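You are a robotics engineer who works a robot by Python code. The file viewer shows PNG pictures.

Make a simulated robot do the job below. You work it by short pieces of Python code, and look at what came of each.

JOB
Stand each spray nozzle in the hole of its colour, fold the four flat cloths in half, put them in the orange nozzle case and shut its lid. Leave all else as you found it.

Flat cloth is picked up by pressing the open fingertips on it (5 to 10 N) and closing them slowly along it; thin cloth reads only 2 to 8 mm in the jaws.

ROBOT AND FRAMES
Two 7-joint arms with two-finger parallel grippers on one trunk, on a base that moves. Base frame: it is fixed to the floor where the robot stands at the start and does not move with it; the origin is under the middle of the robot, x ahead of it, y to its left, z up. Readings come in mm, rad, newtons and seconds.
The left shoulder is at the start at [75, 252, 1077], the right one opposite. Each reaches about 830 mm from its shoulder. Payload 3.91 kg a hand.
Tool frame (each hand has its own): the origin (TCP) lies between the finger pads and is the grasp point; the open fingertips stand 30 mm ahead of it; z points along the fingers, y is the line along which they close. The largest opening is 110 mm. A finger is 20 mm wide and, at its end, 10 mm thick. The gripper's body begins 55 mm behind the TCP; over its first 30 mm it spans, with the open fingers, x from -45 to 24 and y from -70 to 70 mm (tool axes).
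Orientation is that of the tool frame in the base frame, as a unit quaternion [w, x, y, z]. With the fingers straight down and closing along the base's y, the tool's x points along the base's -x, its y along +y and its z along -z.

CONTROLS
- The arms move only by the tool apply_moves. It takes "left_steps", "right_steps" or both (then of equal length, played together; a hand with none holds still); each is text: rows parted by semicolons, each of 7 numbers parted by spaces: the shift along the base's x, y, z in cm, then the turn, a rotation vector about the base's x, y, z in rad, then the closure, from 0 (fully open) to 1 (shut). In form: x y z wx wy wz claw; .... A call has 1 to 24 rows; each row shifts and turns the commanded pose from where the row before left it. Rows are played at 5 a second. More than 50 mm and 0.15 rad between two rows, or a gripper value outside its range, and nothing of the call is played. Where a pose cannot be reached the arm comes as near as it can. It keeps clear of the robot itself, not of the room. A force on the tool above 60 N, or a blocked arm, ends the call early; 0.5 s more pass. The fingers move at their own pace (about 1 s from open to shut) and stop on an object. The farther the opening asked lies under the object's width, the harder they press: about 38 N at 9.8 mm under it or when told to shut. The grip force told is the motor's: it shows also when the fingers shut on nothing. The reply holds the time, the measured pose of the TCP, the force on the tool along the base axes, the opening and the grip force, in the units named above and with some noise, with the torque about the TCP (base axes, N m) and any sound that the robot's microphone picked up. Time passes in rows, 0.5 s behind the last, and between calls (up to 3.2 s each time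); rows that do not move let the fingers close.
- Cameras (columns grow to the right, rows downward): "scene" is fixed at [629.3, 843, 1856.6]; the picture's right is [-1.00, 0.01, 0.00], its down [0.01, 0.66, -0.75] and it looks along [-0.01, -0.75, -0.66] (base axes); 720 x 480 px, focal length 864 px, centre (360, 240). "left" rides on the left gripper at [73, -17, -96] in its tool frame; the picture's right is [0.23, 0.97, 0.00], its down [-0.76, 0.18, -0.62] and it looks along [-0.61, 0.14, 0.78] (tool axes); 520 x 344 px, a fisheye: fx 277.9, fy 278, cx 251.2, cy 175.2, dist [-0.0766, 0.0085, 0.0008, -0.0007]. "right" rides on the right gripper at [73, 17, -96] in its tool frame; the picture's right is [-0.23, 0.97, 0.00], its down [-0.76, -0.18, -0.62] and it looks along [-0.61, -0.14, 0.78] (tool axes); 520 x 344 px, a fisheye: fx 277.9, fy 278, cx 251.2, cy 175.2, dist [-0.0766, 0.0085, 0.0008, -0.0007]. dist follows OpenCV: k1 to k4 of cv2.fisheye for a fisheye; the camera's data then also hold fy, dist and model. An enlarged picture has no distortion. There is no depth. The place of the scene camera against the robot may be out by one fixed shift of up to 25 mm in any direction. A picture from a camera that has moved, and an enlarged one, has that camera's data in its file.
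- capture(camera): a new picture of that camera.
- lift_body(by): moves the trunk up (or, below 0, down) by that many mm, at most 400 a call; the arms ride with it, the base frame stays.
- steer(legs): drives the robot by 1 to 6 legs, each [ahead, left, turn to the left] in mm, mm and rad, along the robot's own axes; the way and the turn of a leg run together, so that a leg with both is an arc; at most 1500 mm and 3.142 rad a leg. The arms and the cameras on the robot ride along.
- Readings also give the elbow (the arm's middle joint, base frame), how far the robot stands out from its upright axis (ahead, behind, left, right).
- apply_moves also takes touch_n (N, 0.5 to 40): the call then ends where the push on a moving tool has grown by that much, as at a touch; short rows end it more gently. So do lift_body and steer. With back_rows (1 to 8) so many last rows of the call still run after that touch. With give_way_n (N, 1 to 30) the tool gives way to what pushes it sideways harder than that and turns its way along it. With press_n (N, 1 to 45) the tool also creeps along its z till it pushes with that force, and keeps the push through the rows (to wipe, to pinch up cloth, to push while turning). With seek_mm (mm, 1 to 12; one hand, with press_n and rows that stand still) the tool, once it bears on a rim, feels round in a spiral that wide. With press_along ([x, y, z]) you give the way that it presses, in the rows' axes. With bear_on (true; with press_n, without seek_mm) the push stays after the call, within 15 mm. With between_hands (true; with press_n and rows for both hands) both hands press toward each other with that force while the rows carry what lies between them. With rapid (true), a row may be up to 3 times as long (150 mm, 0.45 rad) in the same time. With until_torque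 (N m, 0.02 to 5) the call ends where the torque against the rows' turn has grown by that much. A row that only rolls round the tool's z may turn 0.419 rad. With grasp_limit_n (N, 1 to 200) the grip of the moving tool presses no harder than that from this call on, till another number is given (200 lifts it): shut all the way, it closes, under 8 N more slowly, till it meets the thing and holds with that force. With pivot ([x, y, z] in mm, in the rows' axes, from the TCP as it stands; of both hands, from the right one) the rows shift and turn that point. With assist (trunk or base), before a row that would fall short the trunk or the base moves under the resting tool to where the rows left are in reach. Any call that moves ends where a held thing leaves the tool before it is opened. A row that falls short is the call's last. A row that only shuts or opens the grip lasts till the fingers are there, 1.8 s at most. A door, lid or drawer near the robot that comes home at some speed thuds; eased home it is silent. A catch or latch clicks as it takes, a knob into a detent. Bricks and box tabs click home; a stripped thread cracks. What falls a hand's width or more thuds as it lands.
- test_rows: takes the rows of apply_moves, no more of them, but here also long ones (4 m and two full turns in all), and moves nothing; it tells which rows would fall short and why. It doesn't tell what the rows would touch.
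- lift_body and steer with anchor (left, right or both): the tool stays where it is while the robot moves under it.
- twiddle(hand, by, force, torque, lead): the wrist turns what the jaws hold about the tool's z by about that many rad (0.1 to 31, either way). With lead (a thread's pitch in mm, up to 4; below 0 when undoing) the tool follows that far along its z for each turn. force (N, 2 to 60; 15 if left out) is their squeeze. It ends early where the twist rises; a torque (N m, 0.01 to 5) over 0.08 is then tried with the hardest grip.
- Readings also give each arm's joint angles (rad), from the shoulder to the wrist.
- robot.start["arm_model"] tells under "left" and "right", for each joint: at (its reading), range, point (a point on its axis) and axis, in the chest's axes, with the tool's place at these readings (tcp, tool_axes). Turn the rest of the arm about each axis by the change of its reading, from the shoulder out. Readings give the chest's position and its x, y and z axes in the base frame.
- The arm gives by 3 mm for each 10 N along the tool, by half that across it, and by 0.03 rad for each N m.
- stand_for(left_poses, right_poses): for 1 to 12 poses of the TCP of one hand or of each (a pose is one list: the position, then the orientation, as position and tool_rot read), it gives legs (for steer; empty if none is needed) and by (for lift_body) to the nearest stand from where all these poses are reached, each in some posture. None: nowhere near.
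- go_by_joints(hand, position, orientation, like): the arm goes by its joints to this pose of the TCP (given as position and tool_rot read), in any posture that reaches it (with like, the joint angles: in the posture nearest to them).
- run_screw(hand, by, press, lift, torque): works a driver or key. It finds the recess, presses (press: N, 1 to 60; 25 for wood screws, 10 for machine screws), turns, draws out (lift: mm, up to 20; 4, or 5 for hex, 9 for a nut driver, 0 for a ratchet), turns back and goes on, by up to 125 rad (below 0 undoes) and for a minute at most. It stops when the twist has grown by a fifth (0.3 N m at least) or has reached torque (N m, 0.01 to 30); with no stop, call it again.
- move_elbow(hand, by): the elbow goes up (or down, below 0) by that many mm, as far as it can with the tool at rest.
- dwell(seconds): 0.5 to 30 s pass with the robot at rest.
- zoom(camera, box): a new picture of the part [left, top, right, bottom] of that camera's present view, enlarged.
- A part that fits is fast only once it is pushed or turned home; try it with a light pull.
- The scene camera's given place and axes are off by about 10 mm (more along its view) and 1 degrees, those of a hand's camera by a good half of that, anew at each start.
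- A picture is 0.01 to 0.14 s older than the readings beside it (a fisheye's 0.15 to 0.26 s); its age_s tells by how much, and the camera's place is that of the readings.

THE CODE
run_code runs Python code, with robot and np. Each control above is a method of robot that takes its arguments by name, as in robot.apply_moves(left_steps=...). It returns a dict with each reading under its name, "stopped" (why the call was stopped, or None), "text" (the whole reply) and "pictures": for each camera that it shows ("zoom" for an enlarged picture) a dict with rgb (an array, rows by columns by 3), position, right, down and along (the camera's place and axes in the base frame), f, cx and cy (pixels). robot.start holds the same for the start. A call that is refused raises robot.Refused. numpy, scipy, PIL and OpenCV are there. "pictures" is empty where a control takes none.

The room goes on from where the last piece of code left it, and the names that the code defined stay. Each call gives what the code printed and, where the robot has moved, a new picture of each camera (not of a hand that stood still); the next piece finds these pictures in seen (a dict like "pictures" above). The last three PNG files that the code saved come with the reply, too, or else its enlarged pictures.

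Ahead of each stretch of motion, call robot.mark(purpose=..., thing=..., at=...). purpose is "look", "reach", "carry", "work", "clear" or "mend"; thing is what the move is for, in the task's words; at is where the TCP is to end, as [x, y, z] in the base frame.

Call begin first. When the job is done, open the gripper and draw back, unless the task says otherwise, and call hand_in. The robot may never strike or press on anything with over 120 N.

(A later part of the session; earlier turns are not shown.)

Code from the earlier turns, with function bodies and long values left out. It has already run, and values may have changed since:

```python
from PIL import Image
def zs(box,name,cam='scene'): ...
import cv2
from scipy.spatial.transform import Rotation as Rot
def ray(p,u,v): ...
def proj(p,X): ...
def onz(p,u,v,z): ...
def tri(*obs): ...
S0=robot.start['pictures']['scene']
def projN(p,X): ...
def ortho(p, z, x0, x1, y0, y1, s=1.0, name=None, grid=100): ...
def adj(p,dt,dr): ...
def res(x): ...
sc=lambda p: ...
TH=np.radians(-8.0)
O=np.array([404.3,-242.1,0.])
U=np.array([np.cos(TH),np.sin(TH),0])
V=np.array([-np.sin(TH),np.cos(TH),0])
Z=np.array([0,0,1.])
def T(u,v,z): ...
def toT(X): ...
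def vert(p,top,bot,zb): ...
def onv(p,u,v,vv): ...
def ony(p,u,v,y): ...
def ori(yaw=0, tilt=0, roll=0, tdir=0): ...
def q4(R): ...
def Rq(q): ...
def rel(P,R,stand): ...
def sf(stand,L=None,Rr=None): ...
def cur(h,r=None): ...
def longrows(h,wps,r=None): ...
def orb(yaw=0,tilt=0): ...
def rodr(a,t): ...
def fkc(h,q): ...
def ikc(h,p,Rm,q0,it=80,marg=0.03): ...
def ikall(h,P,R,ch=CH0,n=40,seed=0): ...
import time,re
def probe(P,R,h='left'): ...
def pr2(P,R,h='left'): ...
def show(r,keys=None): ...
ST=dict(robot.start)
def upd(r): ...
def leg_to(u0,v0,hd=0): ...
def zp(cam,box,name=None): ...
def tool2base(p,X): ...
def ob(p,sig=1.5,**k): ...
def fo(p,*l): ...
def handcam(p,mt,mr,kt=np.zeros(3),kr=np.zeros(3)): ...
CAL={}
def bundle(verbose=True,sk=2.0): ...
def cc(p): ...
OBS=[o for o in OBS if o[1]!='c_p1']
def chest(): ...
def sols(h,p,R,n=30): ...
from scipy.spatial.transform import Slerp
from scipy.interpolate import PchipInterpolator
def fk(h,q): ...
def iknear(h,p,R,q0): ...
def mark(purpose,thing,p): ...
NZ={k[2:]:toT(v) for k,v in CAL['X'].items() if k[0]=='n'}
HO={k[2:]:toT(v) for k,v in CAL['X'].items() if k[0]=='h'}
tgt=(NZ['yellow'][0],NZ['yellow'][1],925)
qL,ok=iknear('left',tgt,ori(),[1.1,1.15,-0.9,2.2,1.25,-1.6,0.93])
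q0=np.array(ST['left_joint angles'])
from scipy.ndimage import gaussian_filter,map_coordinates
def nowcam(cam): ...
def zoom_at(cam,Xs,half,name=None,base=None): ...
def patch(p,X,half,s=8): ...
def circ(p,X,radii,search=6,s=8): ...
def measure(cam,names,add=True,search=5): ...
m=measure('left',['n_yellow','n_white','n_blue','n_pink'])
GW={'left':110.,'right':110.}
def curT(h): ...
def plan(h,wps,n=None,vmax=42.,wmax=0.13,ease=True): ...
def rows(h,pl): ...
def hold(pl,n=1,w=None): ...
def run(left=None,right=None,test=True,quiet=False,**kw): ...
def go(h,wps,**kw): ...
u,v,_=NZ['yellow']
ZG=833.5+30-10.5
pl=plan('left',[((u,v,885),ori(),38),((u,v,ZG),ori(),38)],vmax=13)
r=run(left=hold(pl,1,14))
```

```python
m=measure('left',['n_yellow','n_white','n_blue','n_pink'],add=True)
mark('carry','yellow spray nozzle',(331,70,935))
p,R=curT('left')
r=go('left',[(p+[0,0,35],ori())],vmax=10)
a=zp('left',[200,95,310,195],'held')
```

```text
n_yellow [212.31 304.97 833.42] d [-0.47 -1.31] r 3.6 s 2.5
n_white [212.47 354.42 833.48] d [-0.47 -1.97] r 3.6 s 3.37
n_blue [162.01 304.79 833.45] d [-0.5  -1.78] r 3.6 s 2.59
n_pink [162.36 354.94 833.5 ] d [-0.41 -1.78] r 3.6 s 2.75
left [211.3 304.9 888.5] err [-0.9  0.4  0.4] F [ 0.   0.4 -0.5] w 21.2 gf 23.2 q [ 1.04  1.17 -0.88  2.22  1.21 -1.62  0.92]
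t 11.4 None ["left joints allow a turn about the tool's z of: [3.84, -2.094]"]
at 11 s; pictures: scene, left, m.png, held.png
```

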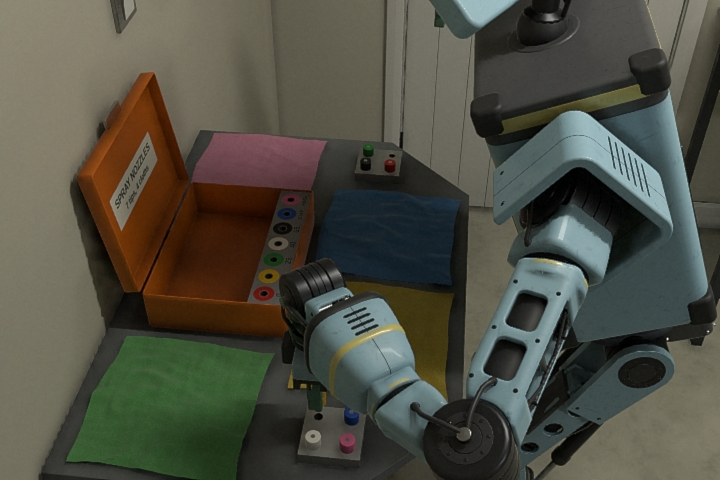

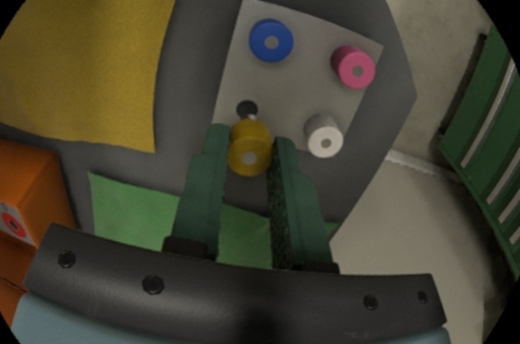

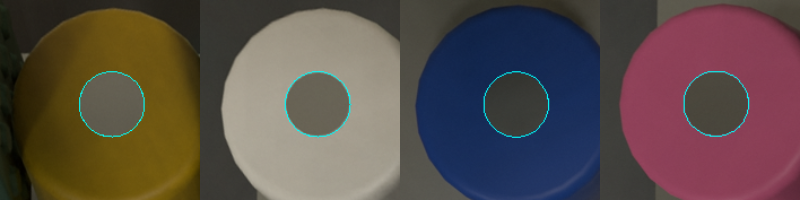

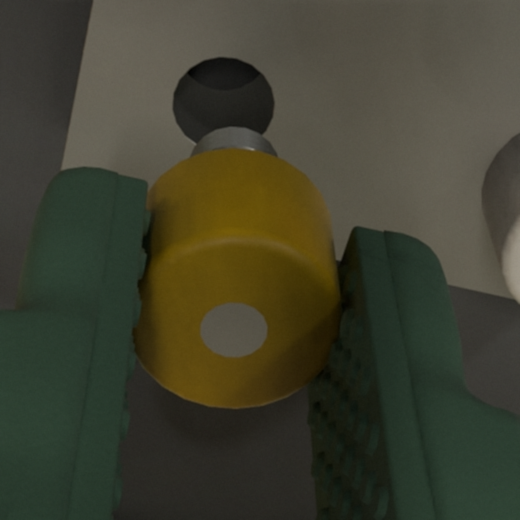

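```python
def intool(p,u,v,axis,val):
    o,d=ray(cc(p),u,v); o=p['R'].inv().apply(o-p['P']); d=p['R'].inv().apply(d); return o+d*(val-o[axis])/d[axis]
print('dot',intool(a,234,329.5,2,19.6),'tip',intool(a,233,127,0,5.5),'head bottom',intool(a,235,149,0,11))
u,v,_=HO['yellow']; v-=2
r=go('left',[((235,265,940),ori()),((300,125,958),ori()),((u,v,945),ori())])
m=measure('left',['h_red','h_green','h_white','h_yellow'],add=False)
a=zp('left',[170,50,340,200],'held')
```

```text
dot [ 0.14  0.55 19.6 ] tip [ 5.5  -1.02 55.49] head bottom [11.   -2.03 38.59]
left [331.   69.2 944.5] err [-0.1 -0.  -0.5] F [ 0.3  0.2 -0.1] w 21.2 gf 22.3 q [ 1.64  0.42 -1.31  1.69  1.3  -1.72  1.21]
t 13.6 None ["left joints allow a turn about the tool's z of: [4.189, -1.92]"]
h_red [329.48 110.71 871.38] d [-1.53 -1.72] r 17.5 s 2.9
h_green [329.08  27.32 871.34] d [-1.66 -0.84] r 17.5 s 2.25
h_white [328.89 -14.69 871.32] d [-1.78 -0.75] r 17.5 s 2.93
h_yellow [329.33  69.13 871.36] d [-1.53 -1.16] r 17.5 s 2.48
at 14 s; pictures: scene, left, m.png, held.png
```

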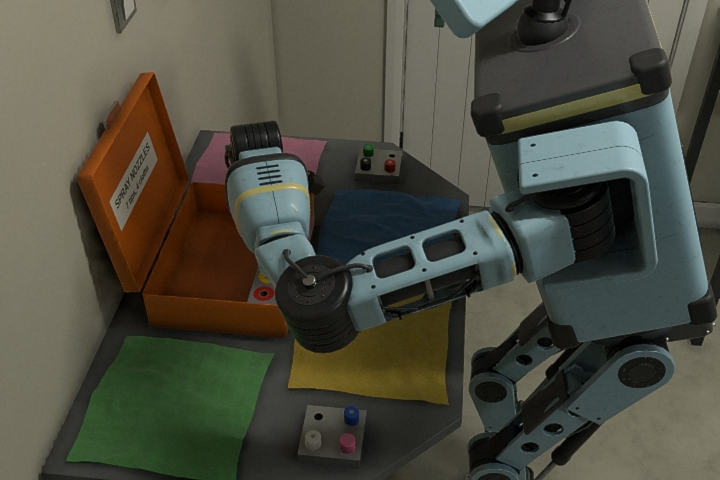

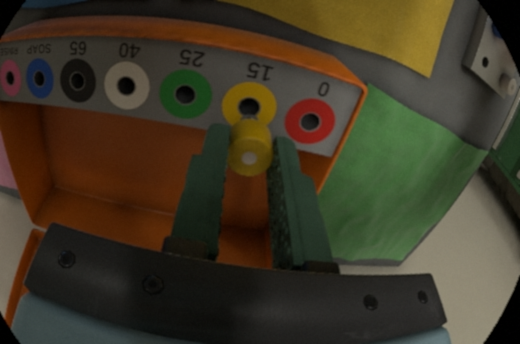

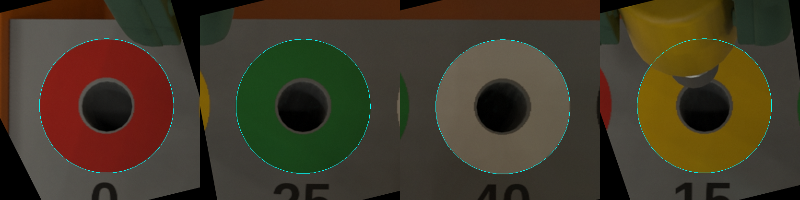

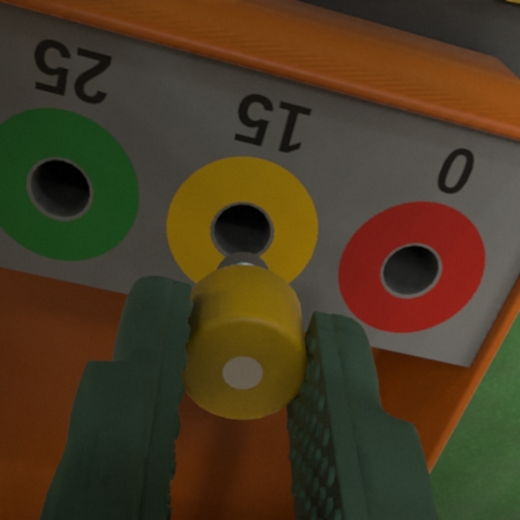

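```python
u,v=329.8,68.7
mark('carry','yellow spray nozzle',(u,v,908))
pl=[(np.array([u,v,z]),ori(),GW['left']) for z in(934,926,918,912,908,905.5)]
r=run(left=pl,touch_n=5)
a=zp('left',[170,80,340,200],'held')
```

```text
left [330.4  68.4 908.1] err [ 0.6 -0.3  2.6] F [0.2 0.3 0.4] w 21.2 gf 23.2 q [ 1.59  0.42 -1.34  1.66  1.25 -1.67  1.19]
t 16.1 stopped in row 6 (left hand): the force on the tool changed by as much as was asked; the commanded pose now lies on the row's line, as far along as the tool got ["left joints allow a turn about the tool's z of: [4.189, -1.92]", "stopped in row 6 (left hand): the force on the tool changed by as much as was asked; the commanded pose now lies on the row's line, as far along as the tool got"]
at 16 s; pictures: scene, left, held.png
```

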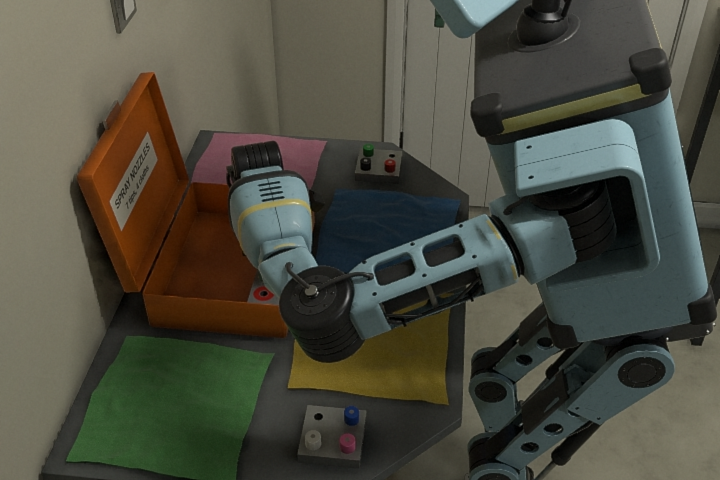

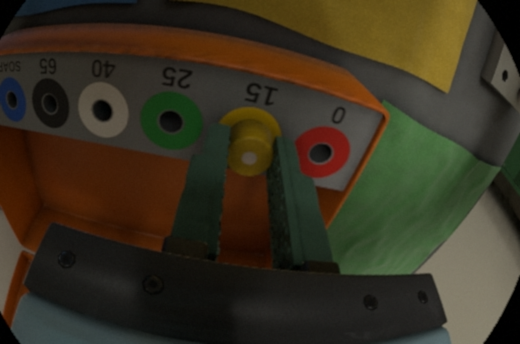

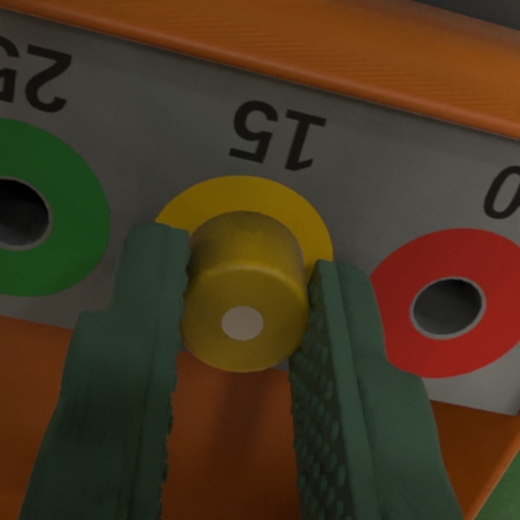

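```python
NZ.update(white=np.array([212.5,354.4,833.5]),blue=np.array([162.1,304.8,833.5]),pink=np.array([162.4,354.9,833.5]))
ZS=870.6
for k in HO: CAL['X']['h_'+k][2]=ZS
def held_offset(h,zt=19.6):
    base=nowcam(h); X=tool2base(base,[0,0,zt]); p=zoom_at(h,X,16,base=base)
    Y,r_,s_,im=circ(p,X,np.arange(3.2,3.9,0.2),4); Image.fromarray(im).save('n.png')
    print('held offset',(toT(Y)-toT(base['P']))[:2],r_,round(s_,2)); return (toT(Y)-toT(base['P']))[:2]
def release(h,thing):
    p,R=curT(h); mark('clear',thing,p+[0,0,35])
    return [(p,ori(),30.),(p+[0,0,8],ori(),30.)]
def fetch(h,col,prev):
    p,R=curT(h); u,v,_=NZ[col]; sg=np.sign(v-p[1])
    mark('clear',prev+' spray nozzle',p+[0,0,30])
    run(**{h:[(p,ori(),30.),(p+[0,0,10],ori(),30.),(p+[0,0,30],ori(),30.)]},quiet=True)
    mark('reach',col+' spray nozzle',(u,v,ZG))
    pl=plan(h,[((p[0]-15,p[1]+sg*45,948),ori(),38),((u+15,v-sg*45,925),ori(),38),((u,v,888),ori(),38)])
    pl+=[(np.array([u,v,z]),ori(),38.) for z in(872,860,ZG)]
    return run(**{h:hold(pl,1,14)})
def carry(h,col,hole):
    p,R=curT(h); u,v=hole; sg=np.sign(v-p[1])
    mark('carry',col+' spray nozzle',(u,v,908))
    pl=[(p+[0,0,z],ori(),GW[h]) for z in(6,15,28)]
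    sv=dict(ST); ST[h+'_position']=T(*pl[-1][0])
    pl+=plan(h,[((p[0]+20,p[1]+sg*30,935),ori()),((u-25,v-sg*50,966),ori()),((u,v,945),ori())])
    ST.update(sv)
    return run(**{h:pl})
r=fetch('left','white','yellow')
assert 19<r['left_gripper_width']<24
r=carry('left','white',(329.4,-15))
off=held_offset('left')
m=measure('left',['h_green','h_white','h_black','h_blue','h_pink'],add=False)
```

```text
left [213.4 353.9 852.8] err [ 0.9 -0.5 -0.2] F [0.1 0.2 0.2] w 21.2 gf 26.1 q [ 1.26  1.31 -1.26  2.1   1.25 -1.35  0.8 ]
t 20.3 None ["left joints allow a turn about the tool's z of: [3.84, -2.094]"]
left [328.8 -14.8 944.8] err [-0.6  0.2 -0.2] F [0.2 0.2 0.1] w 21.2 gf 23.2 q [ 1.7   0.2  -1.39  1.53  1.31 -1.69  1.3 ]
t 23.8 None ["left joints allow a turn about the tool's z of: [4.189, -1.745]"]
held offset [-0.64  0.67] 3.6000000000000005 2.91
h_green [330.26  23.32 870.6 ] d [-0.47 -4.84] r 17.5 s 2.09
h_white [329.83 -18.38 870.6 ] d [-0.84 -4.44] r 17.25 s 2.32
h_black [329.69 -60.01 870.6 ] d [-1.   -3.97] r 17.5 s 3.25
h_blue [ 329.42 -101.76  870.6 ] d [-1.38 -3.62] r 17.5 s 2.74
h_pink [ 329.14 -143.64  870.6 ] d [-1.78 -3.41] r 17.5 s 2.31
at 24 s; pictures: scene, left, n.png, m.png
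```

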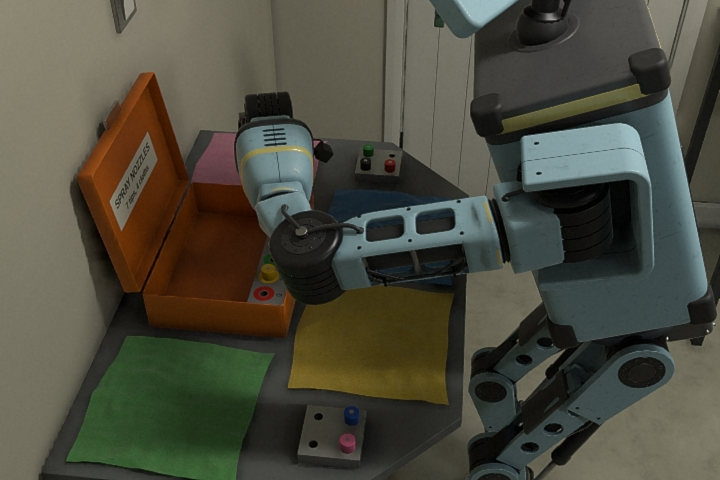

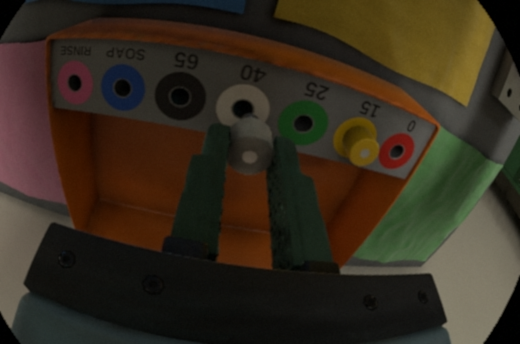

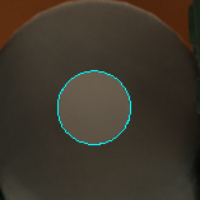

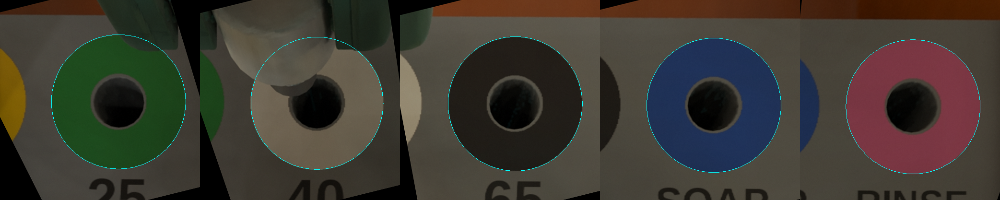

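```python
c=robot.capture(camera='left'); print(c.keys(), c.get('text'), c['pictures']['left']['position'], c['pictures']['left']['age_s'], seen['left']['position'])
m=measure('left',['h_green','h_white','h_black','h_blue','h_pink'],add=False)
```

```text
dict_keys(['stopped', 'text', 'taken', 'pictures']) taken [ 653.6 -309.8 1040.8] 0.223 [ 653.6 -309.8 1040.8]
h_green [330.26  23.32 870.6 ] d [-0.47 -4.84] r 17.5 s 2.1
h_white [329.8  -18.38 870.6 ] d [-0.88 -4.44] r 17.25 s 2.27
h_black [329.69 -60.01 870.6 ] d [-1.   -3.97] r 17.5 s 3.27
h_blue [ 329.42 -101.76  870.6 ] d [-1.38 -3.62] r 17.5 s 2.74
h_pink [ 329.14 -143.64  870.6 ] d [-1.78 -3.41] r 17.5 s 2.26
at 24 s; pictures: m.png
```

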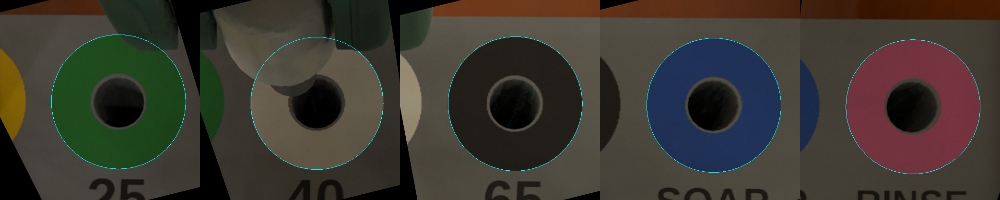

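```python
r=upd(robot.dwell(seconds=0.5)); print(toT(r['left_position']),r['time'])
m=measure('left',['h_green','h_white','h_black','h_blue','h_pink'],add=False)
off=held_offset('left')
```

```text
[328.77 -14.89 944.8 ] 24.3
h_green [329.76  26.01 870.6 ] d [-0.97 -2.16] r 17.5 s 2.21
h_white [329.55 -15.88 870.6 ] d [-1.13 -1.94] r 17.5 s 2.27
h_black [329.19 -57.82 870.6 ] d [-1.5  -1.78] r 17.5 s 3.33
h_blue [328.92 -99.86 870.6 ] d [-1.88 -1.72] r 17.5 s 2.73
h_pink [ 328.67 -141.89  870.6 ] d [-2.25 -1.66] r 17.5 s 2.23
held offset [-0.64  0.67] 3.6000000000000005 3.1
at 24 s; pictures: scene, m.png, n.png
```

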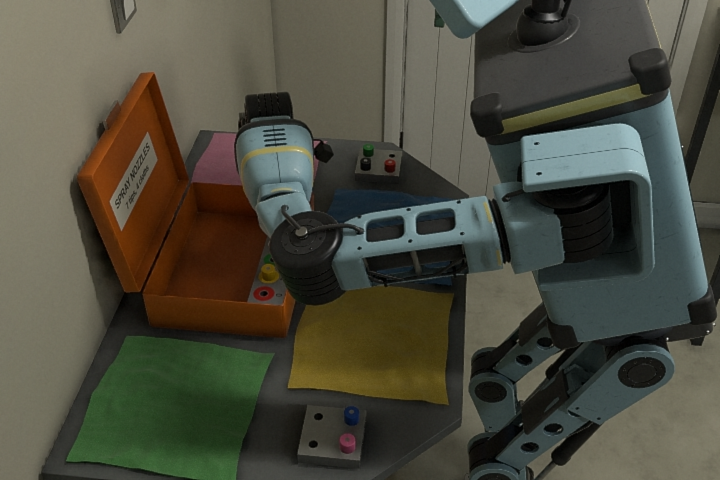

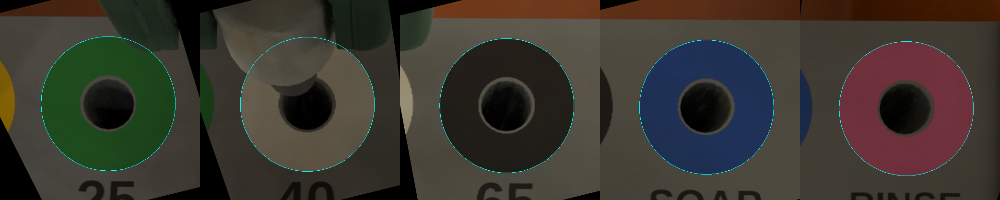

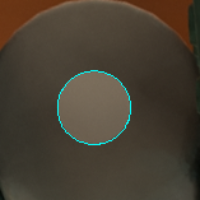

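```python
def insert(h,col,hole,off):
    u,v=np.array(hole[:2])-off
    mark('carry',col+' spray nozzle',(u,v,908))
    pl=[(np.array([u,v,z]),ori(),GW[h]) for z in(935,927,919,913,909,905.5)]
    r=run(**{h:pl},touch_n=5); z=toT(r[h+'_position'])[2]
    assert z<911.5,z
    return r
def carry(h,col,hole):
    p,R=curT(h); u,v=hole; sg=np.sign(v-p[1])
    mark('carry',col+' spray nozzle',(u,v,908))
    pl=[(p+[0,0,z],ori(),GW[h]) for z in(6,15,28)]
    sv=dict(ST); ST[h+'_position']=T(*pl[-1][0])
    pl+=plan(h,[((p[0]+20,p[1]+sg*30,935),ori()),((u-20,v-sg*50,968),ori()),((u,v,952),ori())])
    ST.update(sv)
    pl+=[(np.array([u,v,945.]),ori(),GW[h])]*2
    return run(**{h:pl})
insert('left','white',m['h_white'],off)
a=zp('left',[170,80,340,200],'held')
r=fetch('left','blue','white')
assert 19<r['left_gripper_width']<24
r=carry('left','blue',(329.2,-100.5))
off=held_offset('left')
m=measure('left',['h_black','h_blue','h_pink'],add=False)
```

```text
left [330.3 -16.1 907.9] err [0.1 0.5 2.4] F [0.1 0.4 0.3] w 21.2 gf 22.9 q [ 1.65  0.19 -1.41  1.49  1.26 -1.64  1.27]
t 26.8 stopped in row 6 (left hand): the force on the tool changed by as much as was asked; the commanded pose now lies on the row's line, as far along as the tool got ["left joints allow a turn about the tool's z of: [4.189, -1.92]", "stopped in row 6 (left hand): the force on the tool changed by as much as was asked; the commanded pose now lies on the row's line, as far along as the tool got"]
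left [162.6 304.5 852.8] err [ 0.5 -0.3 -0.2] F [ 0.  -0.1  0.3] w 21.2 gf 26.9 q [ 1.35  1.31 -1.43  2.33  1.14 -1.36  1.05]
t 31.4 None ["left joints allow a turn about the tool's z of: [4.014, -1.92]"]
left [ 328.9 -100.8  945.2] err [-0.3 -0.3  0.2] F [-0.   0.2  0.1] w 21.2 gf 22.9 q [ 1.72 -0.06 -1.4   1.27  1.3  -1.67  1.3 ]
t 35.4 None ["left joints allow a turn about the tool's z of: [4.189, -1.745]"]
held offset [0.23 0.64] 3.6000000000000005 4.68
h_black [330.07 -58.44 870.6 ] d [-0.62 -2.41] r 17.5 s 3.16
h_blue [ 329.79 -100.26  870.6 ] d [-1.   -2.12] r 17.5 s 2.23
h_pink [ 329.48 -142.14  870.6 ] d [-1.44 -1.91] r 17.5 s 2.36
at 35 s; pictures: scene, left, held.png, n.png, m.png
```

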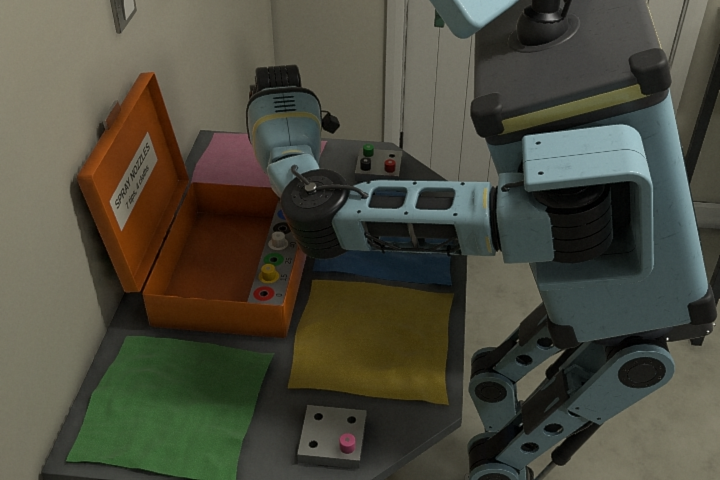

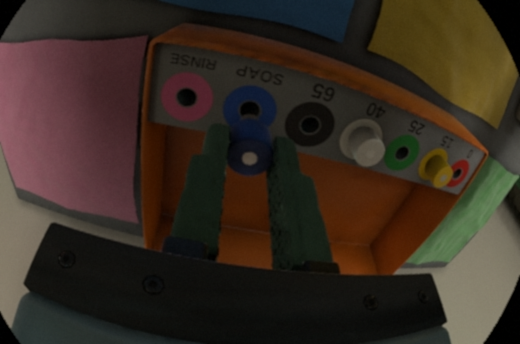

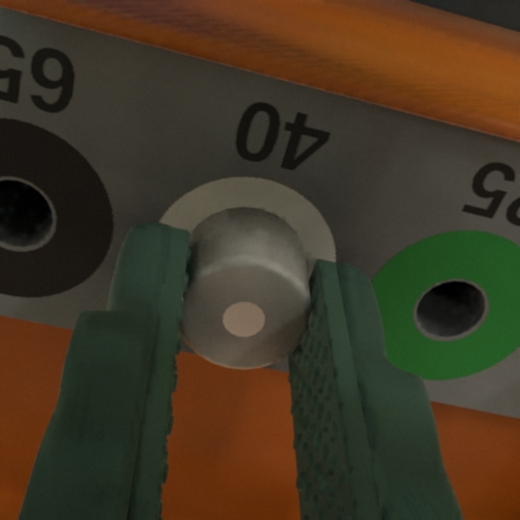

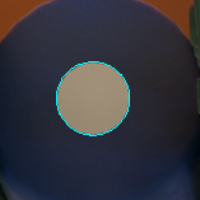

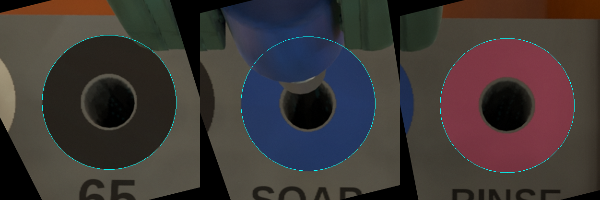

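```python
VIEWS={'overblue':nowcam('left')}
insert('left','blue',m['h_blue'],off)
r=fetch('left','pink','blue')
assert 19<r['left_gripper_width']<24
r=carry('left','pink',(329.4,-142.8))
off=held_offset('left')
m=measure('left',['h_black','h_pink'],add=False)
VIEWS['overpink']=nowcam('left')
```

```text
left [ 329.6 -100.3  907.3] err [0.  0.6 1.8] F [0.8 0.7 3.5] w 21.2 gf 23.0 q [ 1.67 -0.06 -1.44  1.23  1.25 -1.62  1.27]
t 37.5 None ["left joints allow a turn about the tool's z of: [4.189, -1.745]"]
left [161.9 354.6 853. ] err [-0.5 -0.3  0. ] F [-0.1 -0.2  0.4] w 21.2 gf 26.4 q [ 1.28  1.44 -1.37  2.27  1.19 -1.28  0.88]
t 42.8 None ["left joints allow a turn about the tool's z of: [3.84, -2.094]"]
left [ 329.4 -142.8  945. ] err [-0. -0.  0.] F [-0.   0.2 -0.1] w 21.2 gf 23.1 q [ 1.74 -0.2  -1.41  1.09  1.3  -1.65  1.26]
t 47.2 None ["left joints allow a turn about the tool's z of: [4.189, -1.745]"]
held offset [0.28 0.77] 3.6000000000000005 4.03
h_black [329.54 -59.1  870.6 ] d [-1.16 -3.06] r 17.25 s 3.23
h_pink [ 328.98 -141.8   870.6 ] d [-1.94 -1.56] r 17.25 s 1.97
at 47 s; pictures: scene, left, n.png, m.png
```

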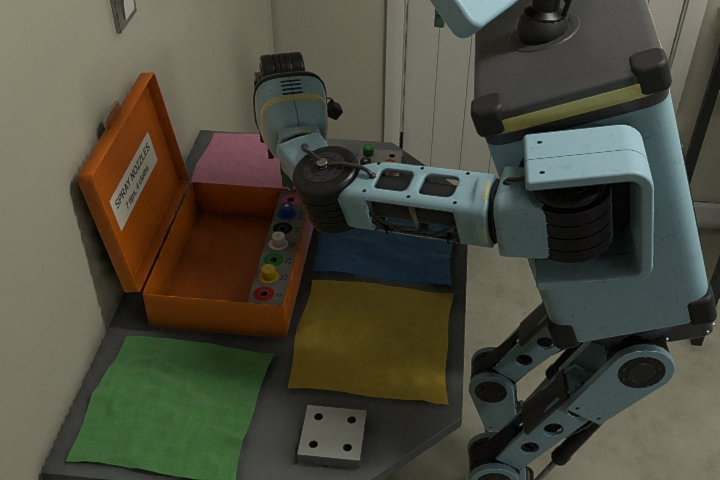

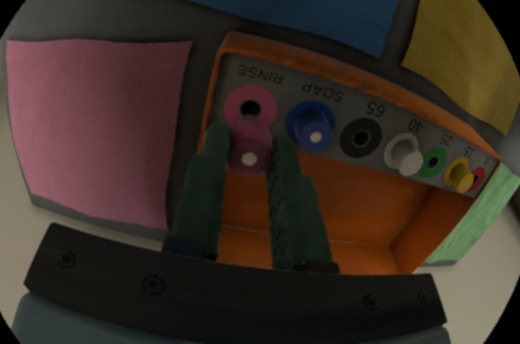

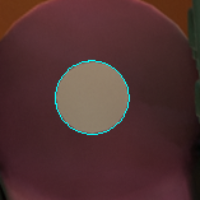

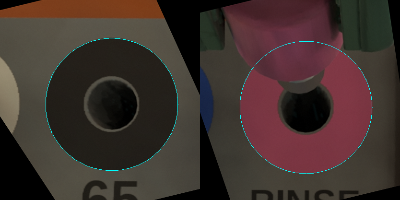

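```python
insert('left','pink',(329.4,-142.0),off)
p,R=curT('left')
mark('clear','pink spray nozzle',(215,325,960))
pl=[(p,ori(),30.),(p+[0,0,10],ori(),30.),(p+[0,0,30],ori(),30.)]
sv=dict(ST); ST['left_position']=T(*pl[-1][0]); GW['left']=30.
pl+=plan('left',[((p[0]-15,p[1]+45,955),ori(),40),((215,325,960),ori(),40)]); ST.update(sv)
r=run(left=pl)
tgt=(NZ['red'][0],NZ['red'][1],925)
qR,ok=iknear('right',tgt,ori(),[0.95,1.27,-0.8,2.4,1.25,-1.65,1.0]); print(qR,ok)
q0=np.array(ST['right_joint angles'])
for s in np.linspace(0,1,6):
    x,R,P=fk('right',q0+(qR-q0)*s); print(toT(x).round(),R.apply([0,0,1]),toT(P[3]).round())
mark('reach','red spray nozzle',tgt)
r=upd(robot.go_by_joints(hand='right',position=list(map(float,T(*tgt))),orientation=list(map(float,q4(ori()))),like=list(map(float,qR)))); show(r)
m=measure('right',['n_red','n_black','n_green'],add=True,search=6)
```

```text
left [ 329.3 -142.4  908.2] err [0.2 0.4 2.7] F [0.2 0.  0.3] w 21.2 gf 23.1 q [ 1.68 -0.2  -1.44  1.06  1.25 -1.6   1.24]
t 49.7 stopped in row 6 (left hand): the force on the tool changed by as much as was asked; the commanded pose now lies on the row's line, as far along as the tool got ["left joints allow a turn about the tool's z of: [4.189, -1.92]", "stopped in row 6 (left hand): the force on the tool changed by as much as was asked; the commanded pose now lies on the row's line, as far along as the tool got"]
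left [214.4 324.9 959.6] err [-0.6 -0.1 -0.4] F [ 0.4 -0.1  0. ] w 39.6 gf 0.0 q [ 1.53  1.31 -1.22  2.24  1.46 -1.6   0.92]
t 53.6 None ["left joints allow a turn about the tool's z of: [3.84, -2.094]"]
[ 0.97  1.28 -0.77  2.42  1.29 -1.65  1.03] True
[  83. -607. 1068.] [ 0. -0. -1.] [-214. -551. 1327.]
[ 108. -559. 1021.] [-0.09  0.02 -1.  ] [-173. -579. 1289.]
[ 128. -508.  982.] [-0.14  0.01 -0.99] [-132. -596. 1246.]
[ 143. -452.  953.] [-0.13 -0.01 -0.99] [ -92. -603. 1199.]
[ 154. -394.  934.] [-0.09 -0.02 -1.  ] [ -55. -598. 1149.]
[ 162. -334.  925.] [ 0.  0. -1.] [ -22. -582. 1099.]
left T [214.5 324.6 960.1] F [0.1, -0.2, 0.2] M [0.03, 0.02, 0.0] w 39.6 gf 0.1 q [1.536, 1.304, -1.218, 2.236, 1.454, -1.599, 0.916]
right T [ 161.2 -334.4  925.2] F [-0.4, 0.1, 0.1] M [-0.01, -0.06, 0.0] w 110.0 gf 0.1 q [0.969, 1.278, -0.761, 2.419, 1.299, -1.653, 1.019]
t 56.3 stopped None base [250.3, -243.6, -0.135] chest [278.7, -242.0, 1190.2]
n_red [ 164.54 -335.81  833.46] d [ 3.22 -0.94] r 3.6 s 3.22
n_black [ 215.33 -335.8   833.53] d [ 3.78 -0.56] r 3.6 s 4.13
n_green [ 215.3  -386.63  833.49] d [ 3.84 -1.28] r 3.6 s 2.98
at 56 s; pictures: scene, right, left, m.png
```

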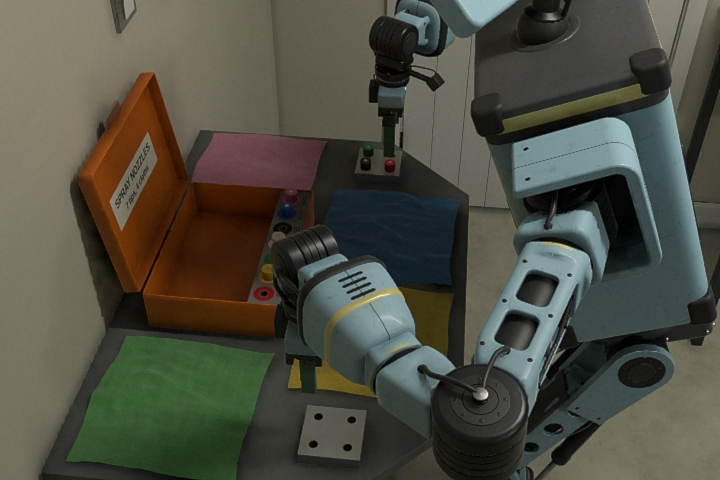

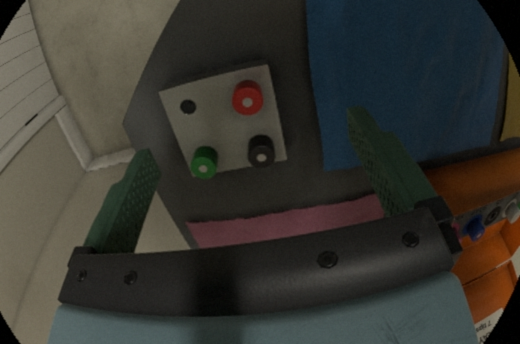

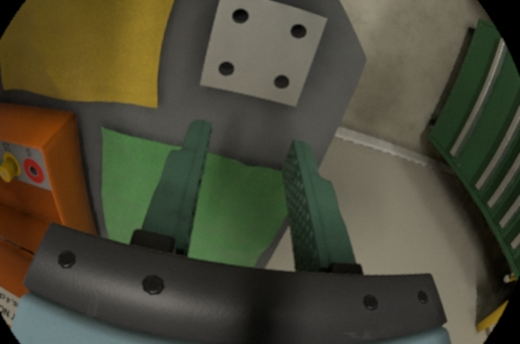

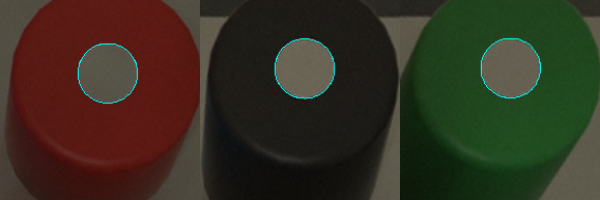

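```python
bundle(verbose=False); print(CAL['x'][6:18]); print({k:v[:3] for k,v in CAL['K'].items()})
for k in HO: CAL['X']['h_'+k][2]=ZS
c=toT(cc(nowcam('right'))['position']); s_=50/50.8
for k in('red','black','green'): NZ[k]=c+(m['n_'+k]-c)*s_; print(k,NZ[k])
u,v,_=NZ['red']; ZG=854.5
mark('reach','red spray nozzle',(u,v,ZG))
pl=plan('right',[((u,v,885),ori(),38),((u,v,ZG),ori(),38)],vmax=13)
r=run(right=hold(pl,1,14))
a=zp('right',[170,70,340,200],'held')
```

```text
[ 1.47  0.28  8.47 -0.    0.   -0.01  2.26  2.41 -0.07  0.    0.   -0.  ]
{('left', np.int64(53), np.int64(49), np.int64(132)): array([ 0.58, -1.6 ,  1.02]), ('left', np.int64(82), np.int64(4), np.int64(107)): array([0.6 , 0.97, 0.6 ]), ('left', np.int64(82), np.int64(4), np.int64(116)): array([0.61, 1.34, 0.85]), ('left', np.int64(90), np.int64(12), np.int64(144)): array([ 0.39, -0.76, -0.4 ]), ('right', np.int64(30), np.int64(-74), np.int64(121)): array([-0.93,  0.11, -0.56]), ('right', np.int64(50), np.int64(-107), np.int64(134)): array([ 0.48, -0.62, -0.12]), ('right', np.int64(65), np.int64(-74), np.int64(116)): array([-1.61,  0.48, -1.47])}
red [ 163.32 -335.49  836.41]
black [ 213.31 -335.48  836.48]
green [ 213.28 -385.52  836.44]
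right [ 163.3 -335.4  854.3] err [-0.1  0.1 -0.2] F [-0.1  0.3 -0.2] w 21.2 gf 23.1 q [ 0.84  1.23 -0.85  2.33  1.09 -1.52  0.99]
t 59.1 None ["right joints allow a turn about the tool's z of: [2.269, -4.014]"]
at 59 s; pictures: scene, right, held.png
```

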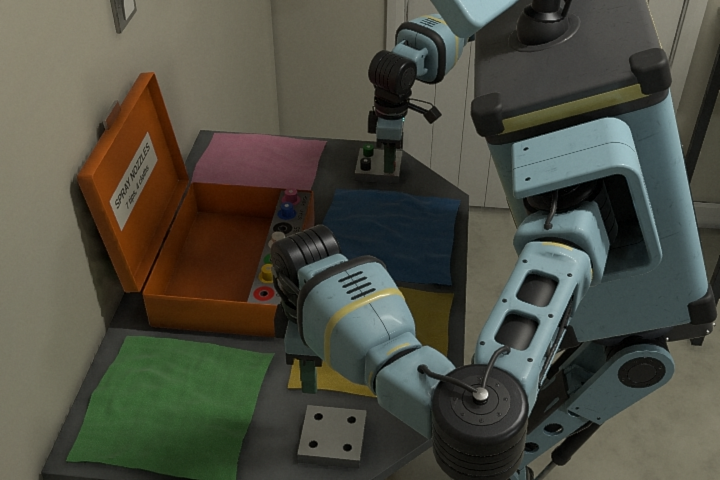

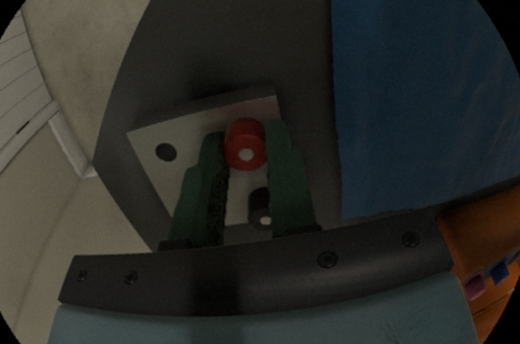

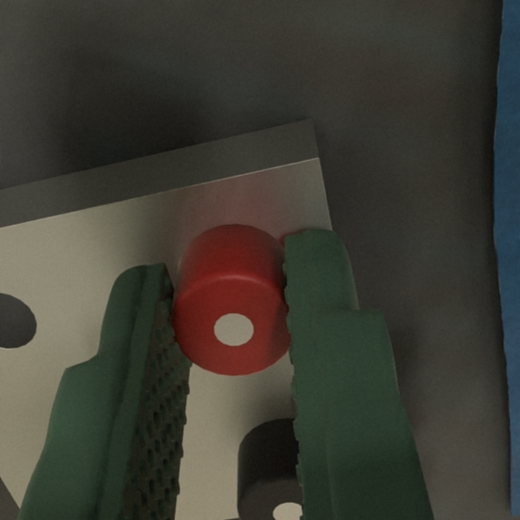

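```python
off0=held_offset('right',17.9)
r=carry('right','red',(332,112))
off=held_offset('right',17.9)
m=measure('right',['h_red','h_green'],add=False,search=6)
a=zp('right',[170,50,340,200],'held')
VIEWS['overred']=nowcam('right')
```

```text
held offset [ 0.27 -0.69] 3.4000000000000004 3.9
right [331.8 112.2 945.2] err [-0.2  0.2  0.2] F [-0.1 -0.1  0. ] w 21.2 gf 23.4 q [ 1.74 -0.21 -1.41  1.07  1.3  -1.64  1.25]
t 63.3 None ["right joints allow a turn about the tool's z of: [1.745, -4.189]"]
held offset [ 0.06 -0.53] 3.4000000000000004 3.37
h_red [335.81 109.79 870.6 ] d [ 4.34 -2.25] r 18.0 s 2.23
h_green [335.72  24.15 870.6 ] d [ 4.44 -3.63] r 18.0 s 2.2
at 63 s; pictures: scene, right, n.png, m.png, held.png
```

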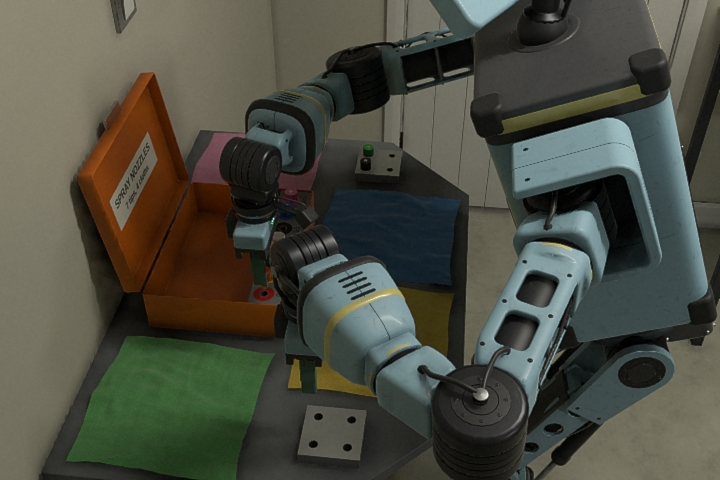

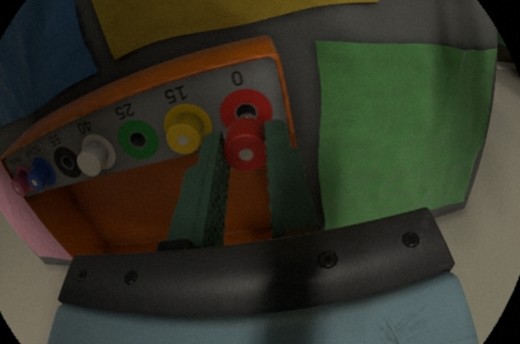

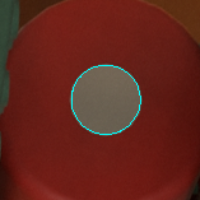

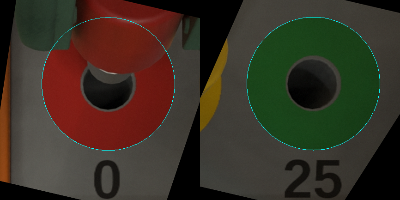

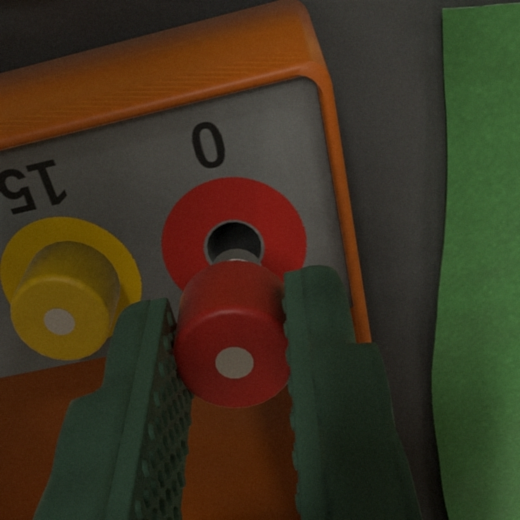

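```python
def rescale(h,m,a,b,d):
    c=toT(cc(nowcam(h))['position']); s=d/np.linalg.norm(m[a]-m[b]); out={k:c+(v-c)*s for k,v in m.items()}; print(out); return out
def insert(h,col,hole,off,zs=910):
    u,v=np.array(hole[:2])-off
    mark('carry',col+' spray nozzle',(u,v,zs))
    pl=[(np.array([u,v,zs+z]),ori(),GW[h]) for z in(26,18,11,5,1,-2.5)]
    r=run(**{h:pl},touch_n=5); z=toT(r[h+'_position'])[2]
    assert z<zs+3.5,z
    return r
m=rescale('right',m,'h_red','h_green',84)
insert('right','red',m['h_red'],off)
a=zp('right',[170,70,340,200],'held')
r=fetch('right','green','red')
assert 19<r['right_gripper_width']<24
r=carry('right','green',(334.2,26.5))
off=held_offset('right',17.9)
m=measure('right',['h_green','h_black'],add=False,search=7)
m=rescale('right',m,'h_black','h_green',84)
```

```text
{'h_red': array([334.32, 110.2 , 873.86]), 'h_green': array([334.22,  26.2 , 873.86])}
right [335.1 110.7 910.8] err [ 0.8 -0.   3.3] F [ 0.1 -0.1  0. ] w 21.2 gf 22.8 q [ 1.69 -0.22 -1.44  1.03  1.25 -1.6   1.22]
t 65.7 stopped in row 6 (right hand): the force on the tool changed by as much as was asked; the commanded pose now lies on the row's line, as far along as the tool got ["right joints allow a turn about the tool's z of: [1.92, -4.189]", "stopped in row 6 (right hand): the force on the tool changed by as much as was asked; the commanded pose now lies on the row's line, as far along as the tool got"]
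right [ 213.2 -386.   854. ] err [-0.1 -0.5 -0.5] F [ 0.  -0.1  0.1] w 21.2 gf 26.7 q [ 1.34  1.32 -1.34  2.12  1.25 -1.35  0.82]
t 71.0 None ["right joints allow a turn about the tool's z of: [2.094, -3.84]"]
right [334.3  26.9 944.4] err [ 0.1  0.4 -0.6] F [ 0.1  0.  -0.1] w 21.2 gf 26.7 q [ 1.71  0.06 -1.39  1.38  1.3  -1.68  1.29]
t 74.8 None ["right joints allow a turn about the tool's z of: [1.745, -4.189]"]
held offset [ 0.82 -0.75] 3.6000000000000005 3.81
h_green [334.53  25.02 870.6 ] d [ 3.25 -2.75] r 17.75 s 1.88
h_black [334.45 -60.03 870.6 ] d [ 3.12 -3.59] r 17.75 s 3.34
{'h_green': array([333.61,  25.28, 872.68]), 'h_black': array([333.53, -58.72, 872.68])}
at 75 s; pictures: scene, right, held.png, n.png, m.png
```

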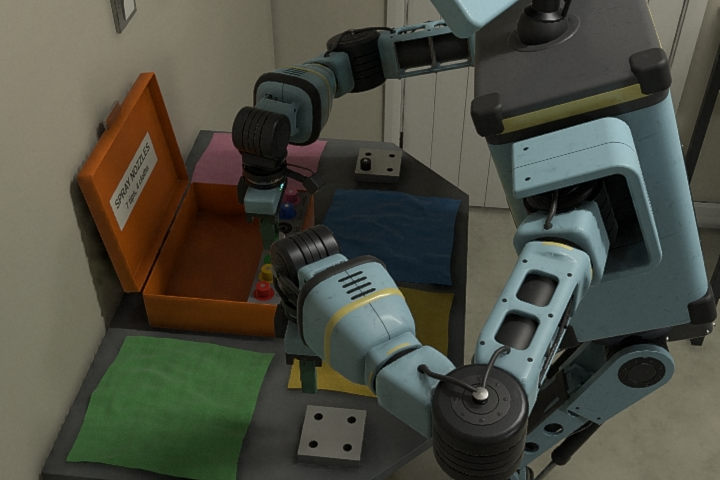

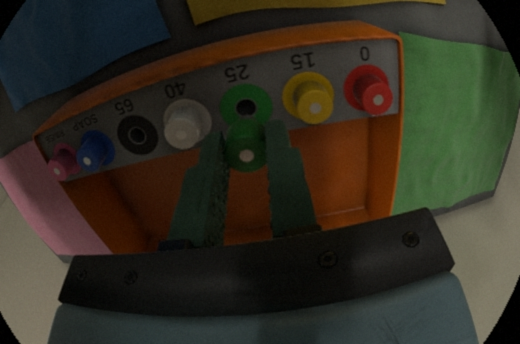

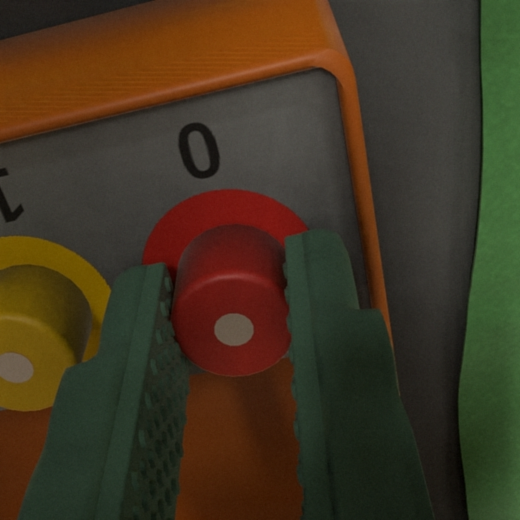

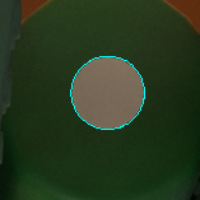

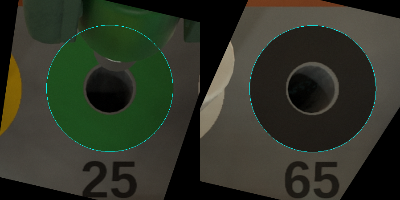

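```python
VIEWS['overgreen']=nowcam('right')
insert('right','green',m['h_green'],off,zs=909.5)
r=fetch('right','black','green')
assert 19<r['right_gripper_width']<24
r=carry('right','black',(333.5,-58.3))
off=held_offset('right',17.9)
CAL['X']['h_black']=T(333.5,-58.7,872.7)
m=measure('right',['h_black'],add=False,search=5)
VIEWS['overblack']=nowcam('right')
```

```text
right [332.5  26.1 910.1] err [-0.3  0.1  3.1] F [0.  0.  0.3] w 21.2 gf 23.2 q [ 1.66  0.06 -1.42  1.36  1.25 -1.64  1.27]
t 77.2 stopped in row 6 (right hand): the force on the tool changed by as much as was asked; the commanded pose now lies on the row's line, as far along as the tool got ["right joints allow a turn about the tool's z of: [1.92, -4.189]", "stopped in row 6 (right hand): the force on the tool changed by as much as was asked; the commanded pose now lies on the row's line, as far along as the tool got"]
right [ 213.5 -335.1  854.9] err [0.2 0.3 0.4] F [-0.2  0.1  0.3] w 21.2 gf 26.2 q [ 1.36  1.2  -1.36  2.17  1.2  -1.41  0.97]
t 81.8 None ["right joints allow a turn about the tool's z of: [2.094, -4.014]"]
right [334.  -58.7 944.8] err [ 0.5 -0.4 -0.2] F [-0.1 -0.1  0. ] w 21.2 gf 22.9 q [ 1.69  0.3  -1.36  1.6   1.32 -1.7   1.26]
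t 85.0 None ["right joints allow a turn about the tool's z of: [1.745, -4.189]"]
held offset [-0.19 -0.41] 3.4000000000000004 4.81
h_black [333.53 -59.17 872.7 ] d [ 0.03 -0.47] r 17.5 s 2.46
at 85 s; pictures: scene, right, n.png, m.png
```

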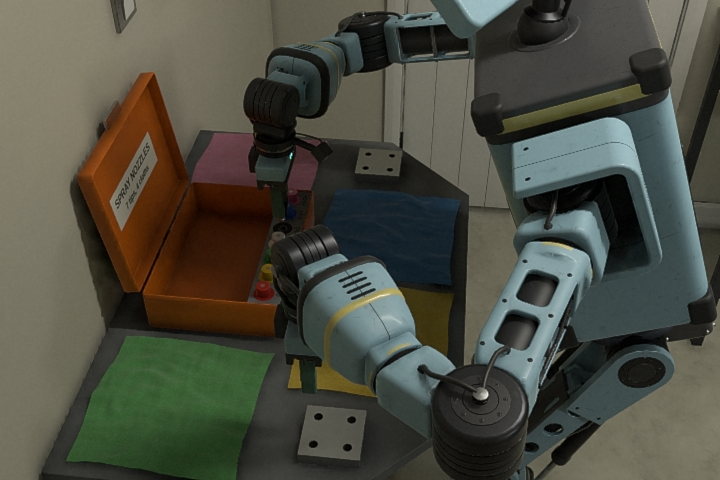

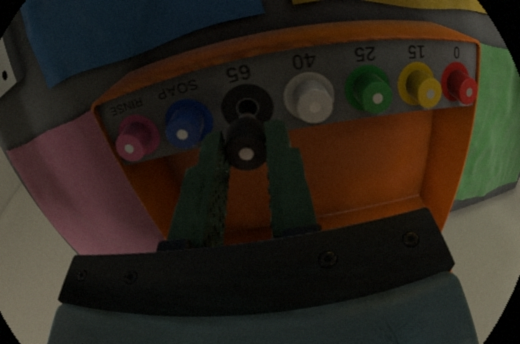

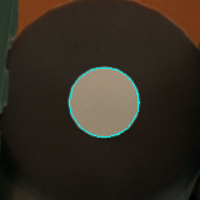

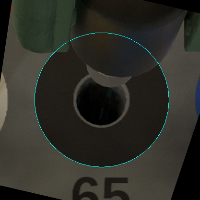

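```python
insert('right','black',m['h_black'],off,zs=910.3)
p,R=curT('right'); mark('clear','black spray nozzle',p+[0,0,45])
r=run(right=[(p,ori(),30.),(p+[0,0,10],ori(),30.),(p+[0,0,30],ori(),30.),(p+[0,0,45],ori(),30.)])
a=zp('right',[90,40,500,200],'held')
ortho(cc(S0),800,300,1150,-900,250,0.9,None)
def orthoT(p,z,u0,u1,v0,v1,s=1.5,name=None,grid=50):
    us=np.arange(u1,u0,-1/s); vs=np.arange(v1,v0,-1/s)
    X=O+us[:,None,None]*U+vs[None,:,None]*V+Z*z
    a,b=projN(cc(p),X)
    im=np.ascontiguousarray(cv2.remap(p['rgb'],(a-0.5).astype(np.float32),(b-0.5).astype(np.float32),cv2.INTER_CUBIC))
    im=(255*(im/255.)**0.7).astype(np.uint8)
    if grid:
        ov=im.copy()
        for x in range(int(np.ceil(u0/grid)*grid),int(u1),grid):
            r=int(round((u1-x)*s)); cv2.line(ov,(0,r),(im.shape[1],r),(255,255,255),1)
            for I in(im,ov): cv2.putText(I,str(x),(2,r-2),0,0.4,(255,255,0),1)
        for y in range(int(np.ceil(v0/grid)*grid),int(v1),grid):
            c=int(round((v1-y)*s)); cv2.line(ov,(c,0),(c,im.shape[0]),(255,255,255),1)
            for I in(im,ov): cv2.putText(I,str(y),(c+2,12),0,0.4,(255,255,0),1)
        im=cv2.addWeighted(im,0.8,ov,0.2,0)
    if name: Image.fromarray(im).save(name+'.png')
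    return im
orthoT(S0,800,-30,640,-500,480,1.2,'o1'); orthoT(VIEWS['overpink'],800,200,640,-500,-100,1.5,'o2');
```

```text
right [333.2 -58.1 911.2] err [-0.5  0.7  3.4] F [ 0.1 -0.3  0.3] w 21.2 gf 23.2 q [ 1.63  0.3  -1.39  1.58  1.26 -1.66  1.24]
t 87.4 stopped in row 6 (right hand): the force on the tool changed by as much as was asked; the commanded pose now lies on the row's line, as far along as the tool got ["right joints allow a turn about the tool's z of: [1.92, -4.189]", "stopped in row 6 (right hand): the force on the tool changed by as much as was asked; the commanded pose now lies on the row's line, as far along as the tool got"]
right [333.1 -58.  956.4] err [-0.1  0.1  0.2] F [ 0.  -0.1  0. ] w 30.4 gf 0.0 q [ 1.69  0.3  -1.34  1.6   1.32 -1.73  1.26]
t 88.5 None ["right joints allow a turn about the tool's z of: [1.745, -4.189]"]
at 89 s; pictures: scene, right, held.png, o1.png, o2.png
```

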